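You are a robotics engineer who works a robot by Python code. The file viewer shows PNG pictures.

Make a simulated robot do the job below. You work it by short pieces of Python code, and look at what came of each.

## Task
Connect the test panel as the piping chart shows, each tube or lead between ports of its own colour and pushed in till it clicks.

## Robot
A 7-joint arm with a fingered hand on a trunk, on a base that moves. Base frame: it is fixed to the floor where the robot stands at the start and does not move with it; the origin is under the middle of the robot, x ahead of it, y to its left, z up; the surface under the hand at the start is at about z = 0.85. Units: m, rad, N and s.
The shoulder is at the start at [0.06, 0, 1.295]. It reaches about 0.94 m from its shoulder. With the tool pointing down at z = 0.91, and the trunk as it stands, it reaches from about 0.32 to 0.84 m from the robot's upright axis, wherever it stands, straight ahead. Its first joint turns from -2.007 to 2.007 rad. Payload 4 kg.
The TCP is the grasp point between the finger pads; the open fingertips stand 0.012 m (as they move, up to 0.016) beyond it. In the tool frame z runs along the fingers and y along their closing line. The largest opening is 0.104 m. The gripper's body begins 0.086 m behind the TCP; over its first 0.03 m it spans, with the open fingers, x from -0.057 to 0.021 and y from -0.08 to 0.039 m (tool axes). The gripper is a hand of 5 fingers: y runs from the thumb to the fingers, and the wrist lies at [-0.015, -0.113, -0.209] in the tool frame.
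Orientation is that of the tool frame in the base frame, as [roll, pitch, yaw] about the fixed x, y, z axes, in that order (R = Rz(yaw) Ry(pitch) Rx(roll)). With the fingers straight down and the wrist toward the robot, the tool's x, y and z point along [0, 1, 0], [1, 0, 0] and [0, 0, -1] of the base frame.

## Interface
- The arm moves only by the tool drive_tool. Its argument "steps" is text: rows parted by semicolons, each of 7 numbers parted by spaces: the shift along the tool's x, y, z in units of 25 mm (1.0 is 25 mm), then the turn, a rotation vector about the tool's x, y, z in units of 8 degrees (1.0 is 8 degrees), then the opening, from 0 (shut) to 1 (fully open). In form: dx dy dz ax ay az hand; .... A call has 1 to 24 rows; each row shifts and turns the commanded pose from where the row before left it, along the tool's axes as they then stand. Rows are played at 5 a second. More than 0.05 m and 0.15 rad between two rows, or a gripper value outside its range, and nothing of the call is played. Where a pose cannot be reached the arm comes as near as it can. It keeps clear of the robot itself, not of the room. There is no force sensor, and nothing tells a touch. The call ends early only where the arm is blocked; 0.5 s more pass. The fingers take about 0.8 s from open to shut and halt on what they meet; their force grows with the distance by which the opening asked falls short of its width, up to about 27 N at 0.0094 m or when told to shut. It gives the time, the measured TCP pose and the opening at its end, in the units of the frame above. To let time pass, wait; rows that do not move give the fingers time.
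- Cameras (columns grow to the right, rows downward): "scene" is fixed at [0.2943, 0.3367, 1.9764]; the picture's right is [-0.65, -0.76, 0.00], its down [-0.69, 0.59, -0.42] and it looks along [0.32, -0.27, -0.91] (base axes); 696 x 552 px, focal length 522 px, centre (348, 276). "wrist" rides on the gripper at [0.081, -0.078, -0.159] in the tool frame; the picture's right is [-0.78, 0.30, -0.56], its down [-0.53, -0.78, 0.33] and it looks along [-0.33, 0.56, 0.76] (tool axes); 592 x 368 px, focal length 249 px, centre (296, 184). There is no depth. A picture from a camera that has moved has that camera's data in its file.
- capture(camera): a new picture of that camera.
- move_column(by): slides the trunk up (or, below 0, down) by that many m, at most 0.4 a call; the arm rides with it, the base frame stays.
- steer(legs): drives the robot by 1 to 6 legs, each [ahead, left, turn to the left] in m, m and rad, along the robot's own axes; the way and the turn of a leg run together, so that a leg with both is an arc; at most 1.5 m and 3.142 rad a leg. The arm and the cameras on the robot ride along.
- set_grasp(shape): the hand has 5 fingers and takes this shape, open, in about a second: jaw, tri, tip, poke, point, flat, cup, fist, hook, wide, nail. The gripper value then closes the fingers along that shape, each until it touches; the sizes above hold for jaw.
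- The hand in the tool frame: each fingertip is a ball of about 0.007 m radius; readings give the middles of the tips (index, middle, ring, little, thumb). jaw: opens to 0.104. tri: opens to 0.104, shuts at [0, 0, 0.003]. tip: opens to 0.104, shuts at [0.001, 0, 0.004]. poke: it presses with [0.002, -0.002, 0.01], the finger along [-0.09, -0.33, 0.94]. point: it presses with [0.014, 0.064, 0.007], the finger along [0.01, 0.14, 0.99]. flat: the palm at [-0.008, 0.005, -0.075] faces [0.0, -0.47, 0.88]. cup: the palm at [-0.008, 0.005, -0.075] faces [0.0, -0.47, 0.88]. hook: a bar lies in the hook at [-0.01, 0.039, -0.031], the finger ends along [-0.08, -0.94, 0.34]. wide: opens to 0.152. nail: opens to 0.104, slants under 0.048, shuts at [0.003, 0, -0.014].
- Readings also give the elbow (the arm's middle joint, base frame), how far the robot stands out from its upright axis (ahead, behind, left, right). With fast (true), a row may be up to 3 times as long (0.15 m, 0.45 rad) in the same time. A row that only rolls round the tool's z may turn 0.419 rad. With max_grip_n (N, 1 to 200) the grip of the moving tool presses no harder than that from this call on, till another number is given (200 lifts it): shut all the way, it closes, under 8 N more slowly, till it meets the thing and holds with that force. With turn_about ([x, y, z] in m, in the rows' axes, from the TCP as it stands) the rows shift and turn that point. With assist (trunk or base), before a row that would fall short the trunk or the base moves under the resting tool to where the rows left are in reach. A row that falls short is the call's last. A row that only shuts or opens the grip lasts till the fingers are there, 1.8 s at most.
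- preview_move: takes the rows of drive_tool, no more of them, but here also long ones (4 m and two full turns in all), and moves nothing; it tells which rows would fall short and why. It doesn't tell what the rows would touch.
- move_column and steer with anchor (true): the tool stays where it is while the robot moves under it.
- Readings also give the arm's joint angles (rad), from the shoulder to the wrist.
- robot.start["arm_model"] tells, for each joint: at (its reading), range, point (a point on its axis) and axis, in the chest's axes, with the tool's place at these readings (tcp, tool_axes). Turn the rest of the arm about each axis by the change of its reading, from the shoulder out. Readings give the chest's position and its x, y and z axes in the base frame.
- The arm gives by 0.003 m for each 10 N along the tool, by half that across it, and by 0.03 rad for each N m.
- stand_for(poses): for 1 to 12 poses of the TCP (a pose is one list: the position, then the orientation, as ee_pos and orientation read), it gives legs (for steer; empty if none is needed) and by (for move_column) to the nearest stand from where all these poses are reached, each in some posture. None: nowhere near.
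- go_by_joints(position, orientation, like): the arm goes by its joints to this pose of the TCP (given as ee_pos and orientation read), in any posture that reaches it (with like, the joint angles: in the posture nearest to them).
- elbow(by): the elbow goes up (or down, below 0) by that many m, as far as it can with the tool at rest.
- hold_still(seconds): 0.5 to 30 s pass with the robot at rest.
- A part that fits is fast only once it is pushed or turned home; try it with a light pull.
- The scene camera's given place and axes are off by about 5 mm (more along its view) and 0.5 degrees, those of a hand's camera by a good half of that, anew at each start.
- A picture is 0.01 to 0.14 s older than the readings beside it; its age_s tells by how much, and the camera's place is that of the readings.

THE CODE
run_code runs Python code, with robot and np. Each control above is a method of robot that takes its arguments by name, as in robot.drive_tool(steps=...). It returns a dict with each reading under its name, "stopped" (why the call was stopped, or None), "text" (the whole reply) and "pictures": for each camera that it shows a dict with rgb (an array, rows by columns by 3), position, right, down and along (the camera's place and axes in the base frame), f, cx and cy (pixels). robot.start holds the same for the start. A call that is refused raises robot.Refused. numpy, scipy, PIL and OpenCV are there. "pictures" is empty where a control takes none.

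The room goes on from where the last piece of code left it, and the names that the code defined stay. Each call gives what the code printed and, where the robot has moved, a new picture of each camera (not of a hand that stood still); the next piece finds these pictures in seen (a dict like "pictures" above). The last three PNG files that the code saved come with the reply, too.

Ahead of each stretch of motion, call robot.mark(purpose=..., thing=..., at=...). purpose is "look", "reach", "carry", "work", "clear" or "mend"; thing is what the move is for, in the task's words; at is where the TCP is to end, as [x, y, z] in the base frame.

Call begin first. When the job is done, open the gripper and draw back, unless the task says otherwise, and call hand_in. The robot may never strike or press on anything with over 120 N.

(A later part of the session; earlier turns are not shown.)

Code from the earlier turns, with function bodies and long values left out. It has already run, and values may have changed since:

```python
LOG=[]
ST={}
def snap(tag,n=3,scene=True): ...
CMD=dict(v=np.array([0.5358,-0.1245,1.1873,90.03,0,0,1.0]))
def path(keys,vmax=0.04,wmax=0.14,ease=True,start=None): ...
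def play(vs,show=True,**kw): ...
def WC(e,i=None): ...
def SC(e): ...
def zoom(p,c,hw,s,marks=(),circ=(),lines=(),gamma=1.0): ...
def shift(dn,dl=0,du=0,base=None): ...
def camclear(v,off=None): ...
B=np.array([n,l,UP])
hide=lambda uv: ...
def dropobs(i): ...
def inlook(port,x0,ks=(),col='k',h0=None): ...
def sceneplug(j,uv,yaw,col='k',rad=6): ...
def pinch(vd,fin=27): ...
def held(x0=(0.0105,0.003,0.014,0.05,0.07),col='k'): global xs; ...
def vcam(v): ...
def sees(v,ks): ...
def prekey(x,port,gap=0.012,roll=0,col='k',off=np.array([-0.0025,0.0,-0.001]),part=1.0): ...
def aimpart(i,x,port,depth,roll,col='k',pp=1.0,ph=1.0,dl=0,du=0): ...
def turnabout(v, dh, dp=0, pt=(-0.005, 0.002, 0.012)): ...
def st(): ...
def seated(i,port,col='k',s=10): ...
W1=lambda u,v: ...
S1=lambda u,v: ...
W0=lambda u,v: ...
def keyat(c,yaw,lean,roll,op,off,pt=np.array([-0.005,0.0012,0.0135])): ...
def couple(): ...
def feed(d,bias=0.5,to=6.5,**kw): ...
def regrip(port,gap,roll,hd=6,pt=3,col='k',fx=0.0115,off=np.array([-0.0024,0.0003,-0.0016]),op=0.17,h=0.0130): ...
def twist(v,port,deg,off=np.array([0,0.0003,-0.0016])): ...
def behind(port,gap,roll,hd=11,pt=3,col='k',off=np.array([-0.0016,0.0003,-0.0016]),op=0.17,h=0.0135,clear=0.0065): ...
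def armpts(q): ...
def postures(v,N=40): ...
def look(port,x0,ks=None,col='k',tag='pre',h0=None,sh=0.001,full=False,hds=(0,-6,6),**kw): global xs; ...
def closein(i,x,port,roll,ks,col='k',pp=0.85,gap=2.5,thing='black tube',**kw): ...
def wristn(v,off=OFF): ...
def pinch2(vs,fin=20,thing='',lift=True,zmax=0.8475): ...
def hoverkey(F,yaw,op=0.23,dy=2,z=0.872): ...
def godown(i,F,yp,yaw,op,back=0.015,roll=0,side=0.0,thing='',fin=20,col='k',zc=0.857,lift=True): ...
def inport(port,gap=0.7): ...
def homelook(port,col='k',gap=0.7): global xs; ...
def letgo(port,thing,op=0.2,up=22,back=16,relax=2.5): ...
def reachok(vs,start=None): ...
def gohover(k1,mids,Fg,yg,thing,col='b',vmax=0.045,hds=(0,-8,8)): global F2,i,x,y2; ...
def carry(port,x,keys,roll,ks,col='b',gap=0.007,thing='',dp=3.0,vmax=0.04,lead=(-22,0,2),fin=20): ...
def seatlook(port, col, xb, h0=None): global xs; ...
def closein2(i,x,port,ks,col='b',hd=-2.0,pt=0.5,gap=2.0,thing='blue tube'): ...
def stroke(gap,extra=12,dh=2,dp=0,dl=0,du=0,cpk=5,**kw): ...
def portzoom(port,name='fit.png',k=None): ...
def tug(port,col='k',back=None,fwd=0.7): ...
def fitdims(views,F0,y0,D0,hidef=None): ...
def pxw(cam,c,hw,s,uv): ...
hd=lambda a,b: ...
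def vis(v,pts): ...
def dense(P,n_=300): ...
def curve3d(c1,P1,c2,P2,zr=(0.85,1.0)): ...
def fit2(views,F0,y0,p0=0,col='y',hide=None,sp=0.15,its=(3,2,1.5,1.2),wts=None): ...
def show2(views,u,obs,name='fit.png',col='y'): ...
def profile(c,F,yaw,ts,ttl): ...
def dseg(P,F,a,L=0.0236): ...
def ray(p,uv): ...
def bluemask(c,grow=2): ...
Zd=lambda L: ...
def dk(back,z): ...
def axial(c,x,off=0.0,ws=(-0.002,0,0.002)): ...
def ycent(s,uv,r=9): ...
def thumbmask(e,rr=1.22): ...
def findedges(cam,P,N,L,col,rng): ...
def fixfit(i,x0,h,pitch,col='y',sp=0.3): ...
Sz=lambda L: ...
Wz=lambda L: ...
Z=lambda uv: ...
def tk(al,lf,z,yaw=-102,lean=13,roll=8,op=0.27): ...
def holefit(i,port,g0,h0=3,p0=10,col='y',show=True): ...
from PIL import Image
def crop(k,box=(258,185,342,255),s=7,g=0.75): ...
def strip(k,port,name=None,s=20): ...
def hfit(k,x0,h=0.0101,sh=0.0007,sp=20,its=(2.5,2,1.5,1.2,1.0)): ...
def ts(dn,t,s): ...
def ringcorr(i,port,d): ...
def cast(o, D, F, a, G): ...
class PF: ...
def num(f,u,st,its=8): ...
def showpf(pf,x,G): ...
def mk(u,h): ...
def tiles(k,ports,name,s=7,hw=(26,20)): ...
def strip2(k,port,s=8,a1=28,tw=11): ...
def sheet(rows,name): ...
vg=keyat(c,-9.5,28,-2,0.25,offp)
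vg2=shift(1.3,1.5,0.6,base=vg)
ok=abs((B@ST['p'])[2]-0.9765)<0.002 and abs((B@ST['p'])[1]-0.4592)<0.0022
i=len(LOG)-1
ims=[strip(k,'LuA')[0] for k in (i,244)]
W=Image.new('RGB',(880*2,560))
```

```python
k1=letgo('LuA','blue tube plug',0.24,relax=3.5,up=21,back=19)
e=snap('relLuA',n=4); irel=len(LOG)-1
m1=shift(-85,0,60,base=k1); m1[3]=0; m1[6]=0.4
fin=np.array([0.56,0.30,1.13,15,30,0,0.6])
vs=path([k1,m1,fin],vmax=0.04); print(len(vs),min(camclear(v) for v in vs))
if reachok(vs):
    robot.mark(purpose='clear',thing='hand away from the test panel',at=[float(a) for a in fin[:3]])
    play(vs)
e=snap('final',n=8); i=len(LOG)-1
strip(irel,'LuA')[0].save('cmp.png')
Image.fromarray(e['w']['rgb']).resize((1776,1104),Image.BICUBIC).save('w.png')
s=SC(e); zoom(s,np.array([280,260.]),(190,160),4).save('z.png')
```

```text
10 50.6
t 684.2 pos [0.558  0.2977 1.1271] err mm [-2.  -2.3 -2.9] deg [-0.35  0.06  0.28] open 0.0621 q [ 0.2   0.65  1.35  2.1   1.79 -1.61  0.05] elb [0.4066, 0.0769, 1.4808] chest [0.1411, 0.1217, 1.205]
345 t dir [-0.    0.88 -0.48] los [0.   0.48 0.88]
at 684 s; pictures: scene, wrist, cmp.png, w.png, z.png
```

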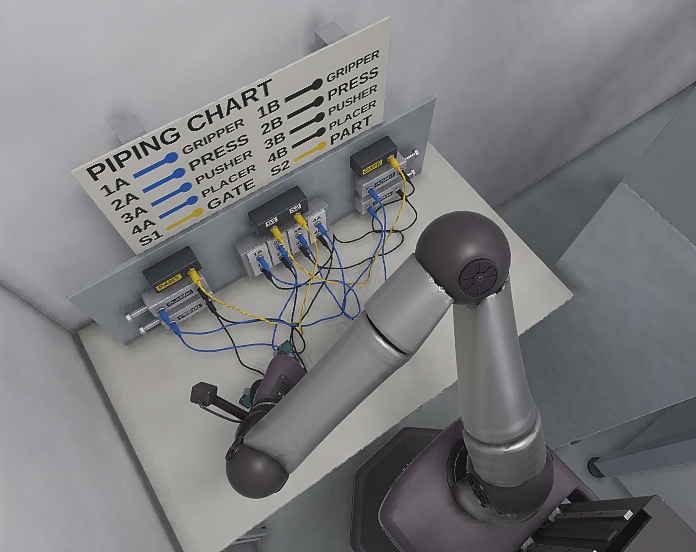

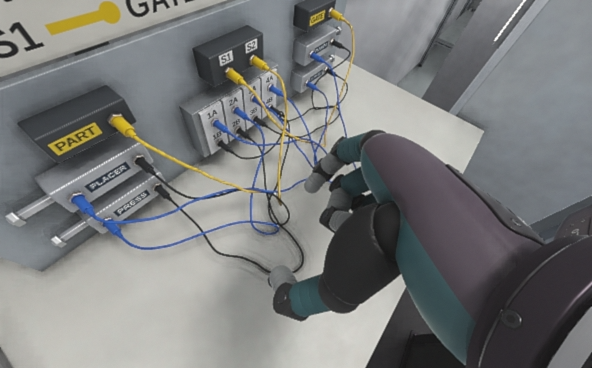

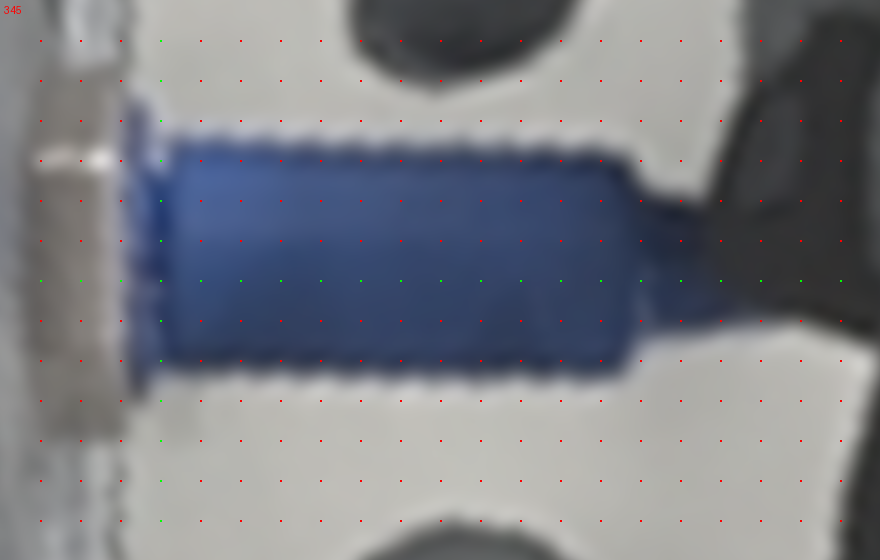

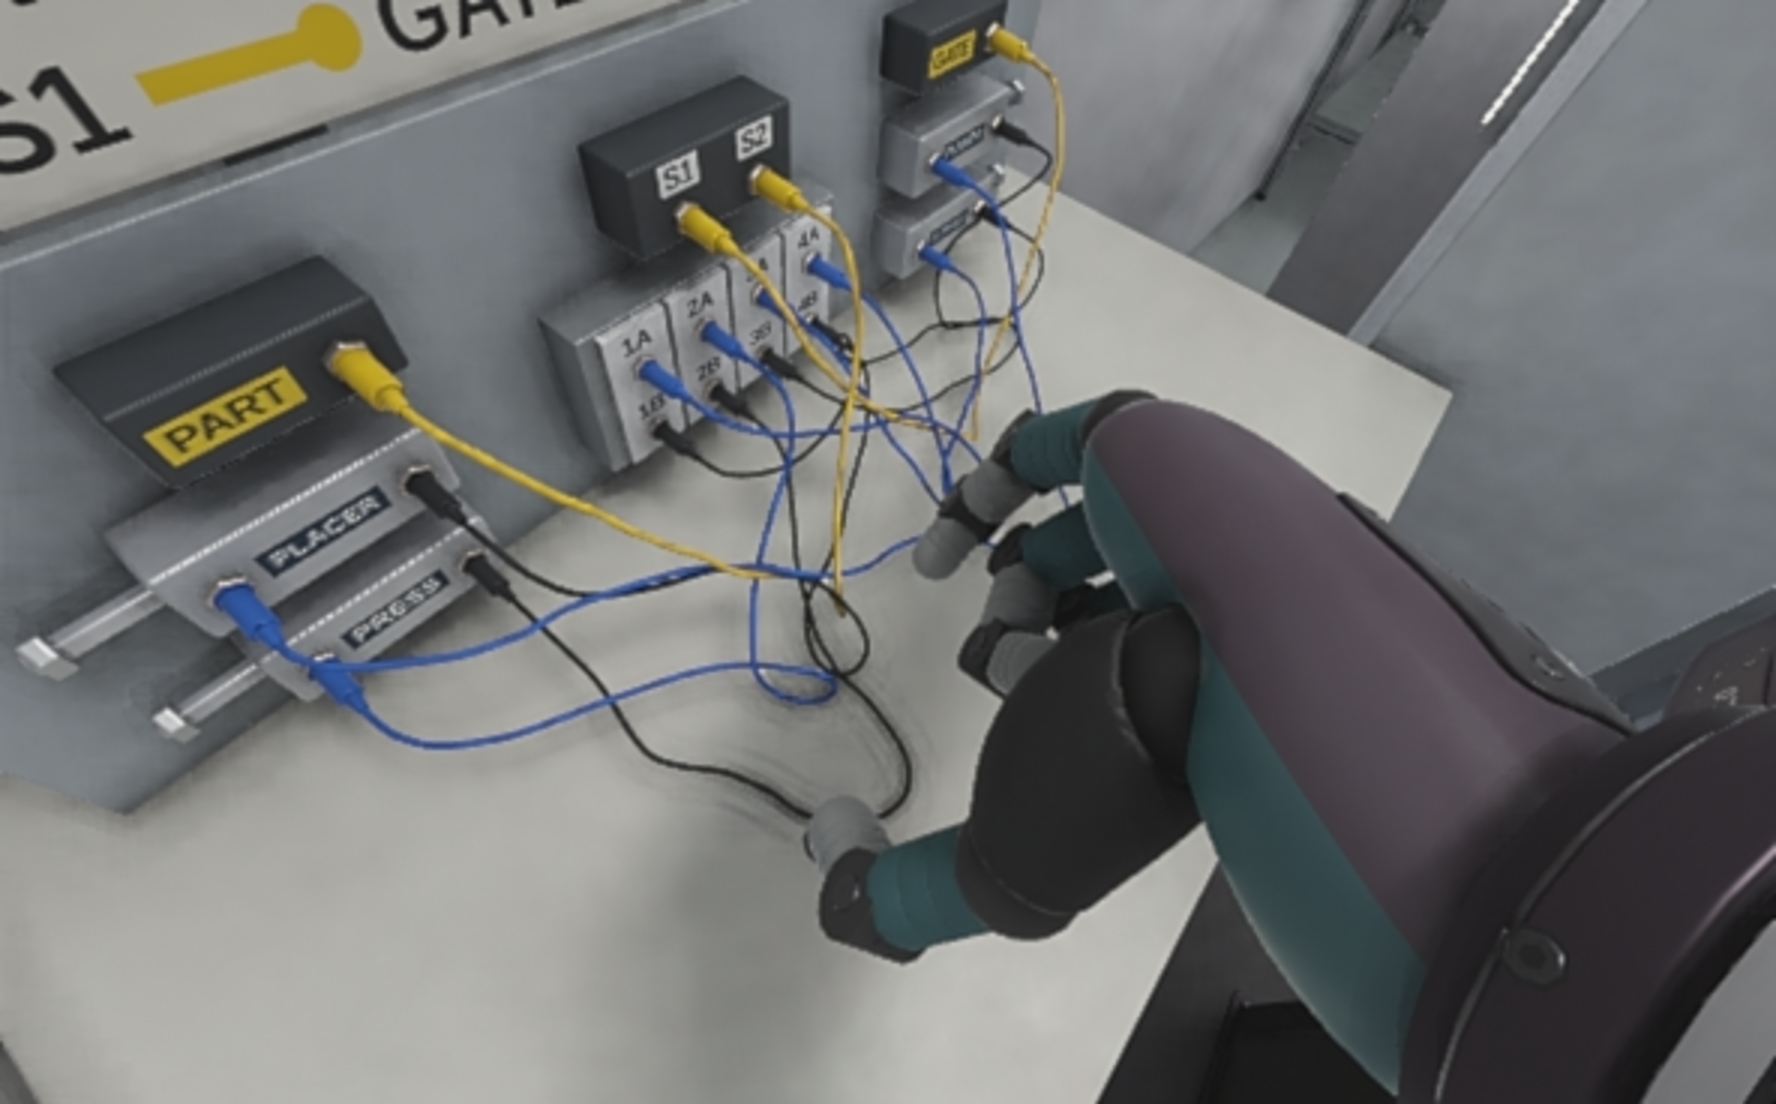

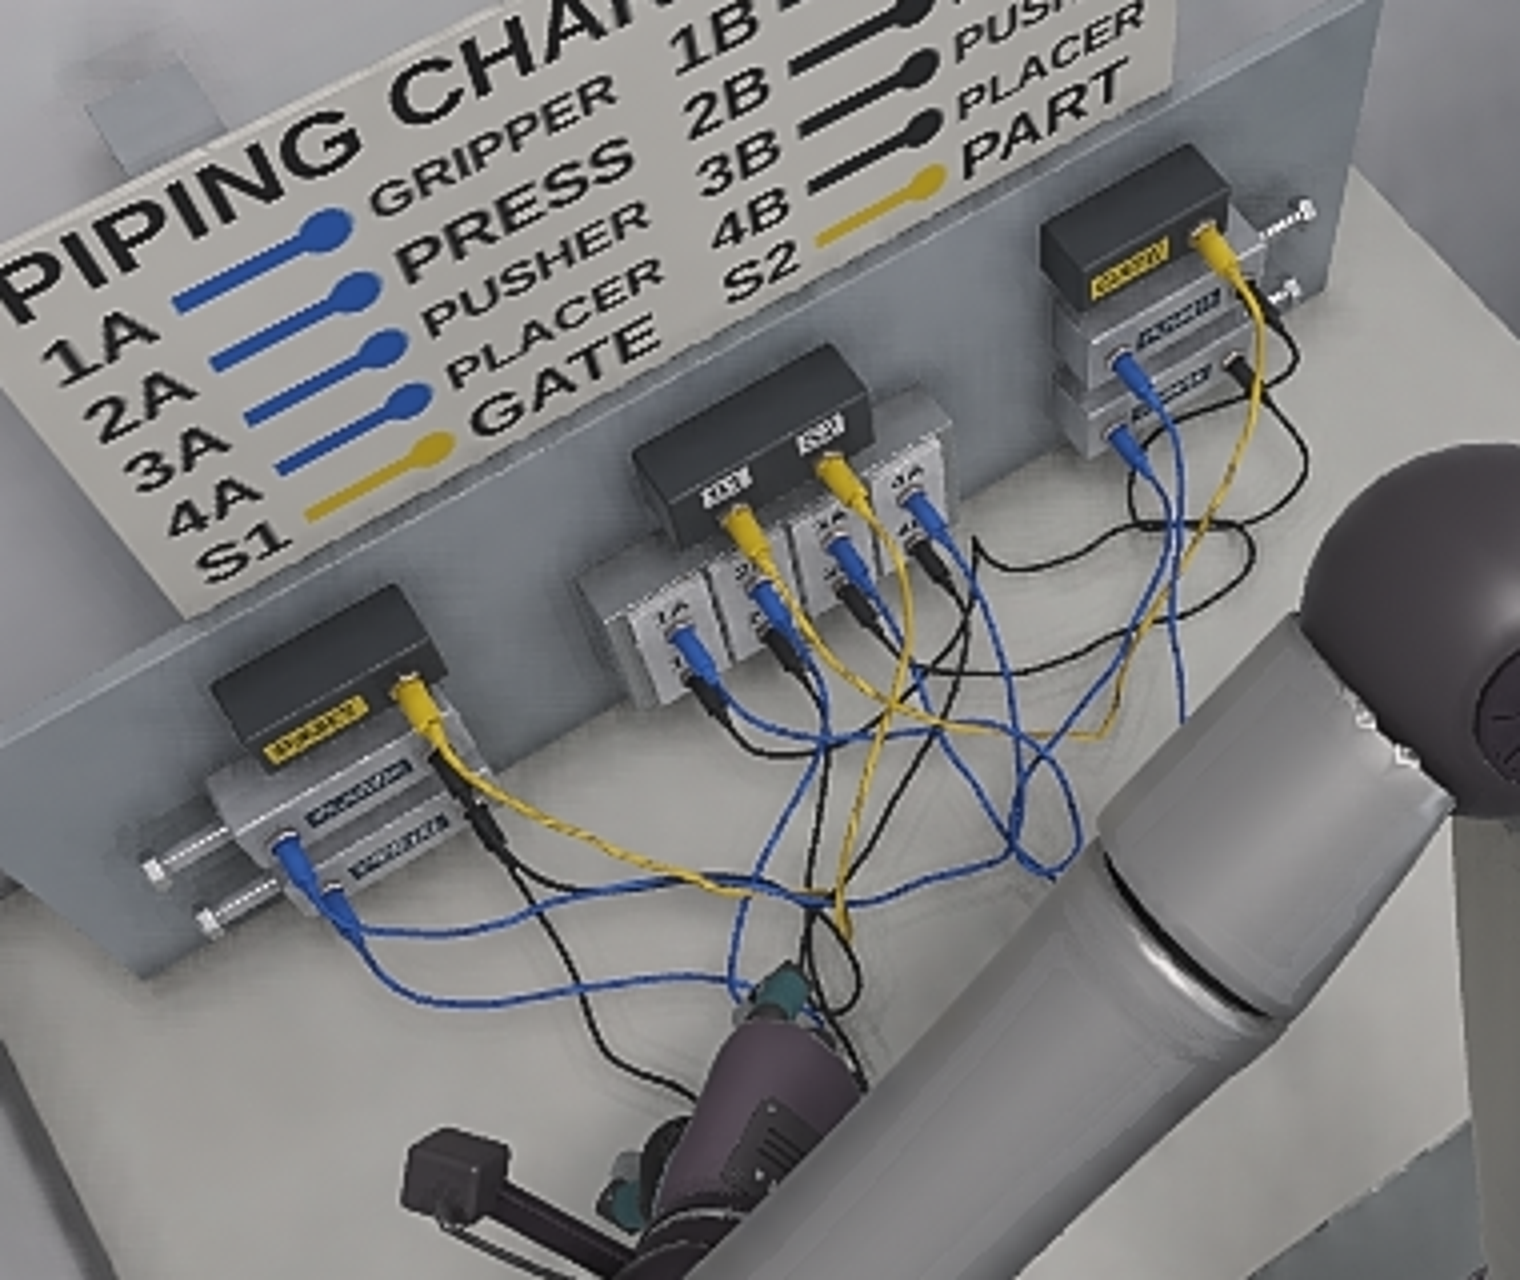

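```python
L=[(341,'LuA'),(345,'LuA'),(334,'LuB'),(334,'LlB'),(301,'RuA'),(316,'3A'),(340,'LlA'),(339,'PART')]
ims=[]
for k,p_ in L:
    ims.append(strip2(k,p_,s=16,a1=30,tw=10))
W=Image.new('RGB',(ims[0].width*2,ims[0].height*4)); [W.paste(im,(im.width*(j//4),im.height*(j%4))) for j,im in enumerate(ims)]; W.save('cmp.png')
w=WC(LOG[309],309); zoom(w,np.array([342,72.]),(45,50),9).save('z.png')
```

```text
at 684 s; pictures: cmp.png, z.png
```

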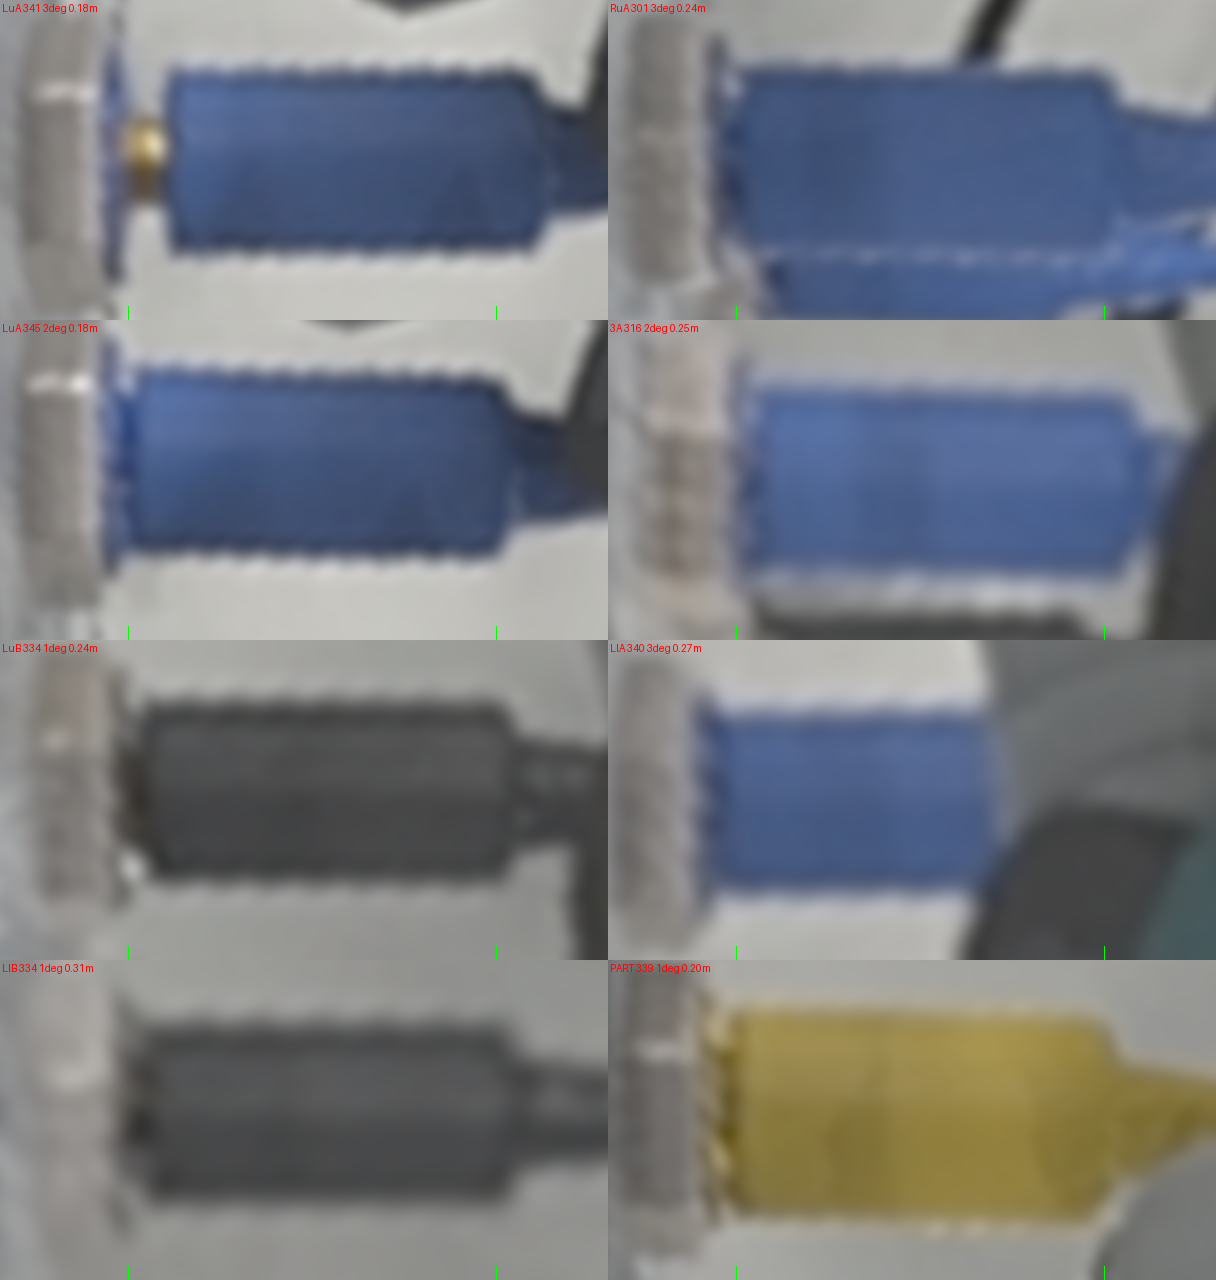

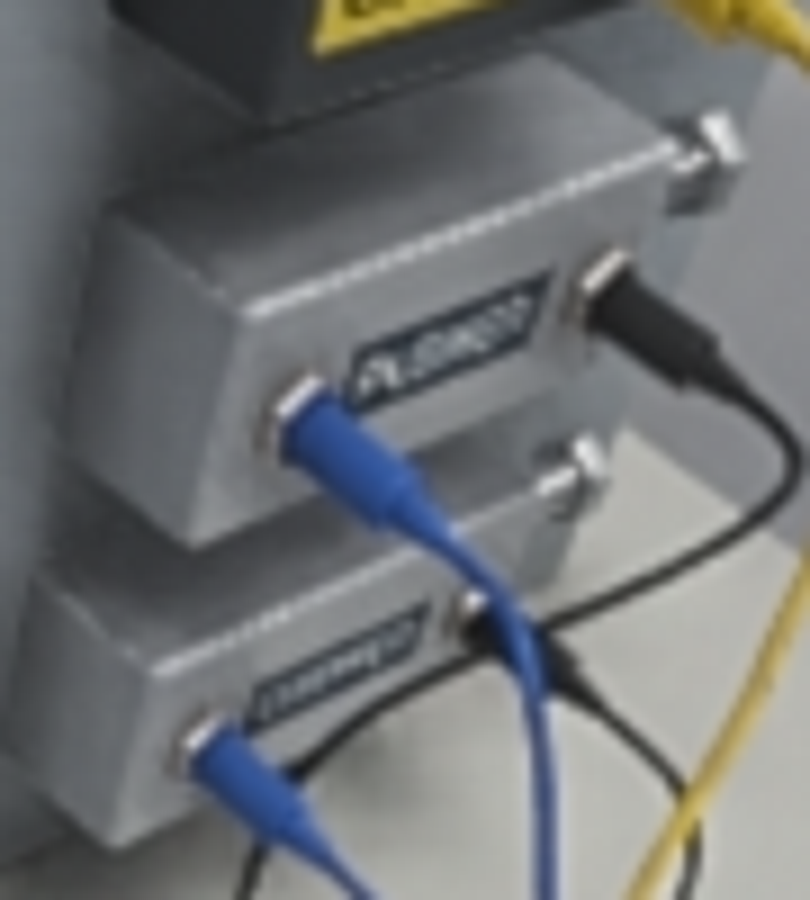

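Request:
hand_in()

```text
Handed in.
```

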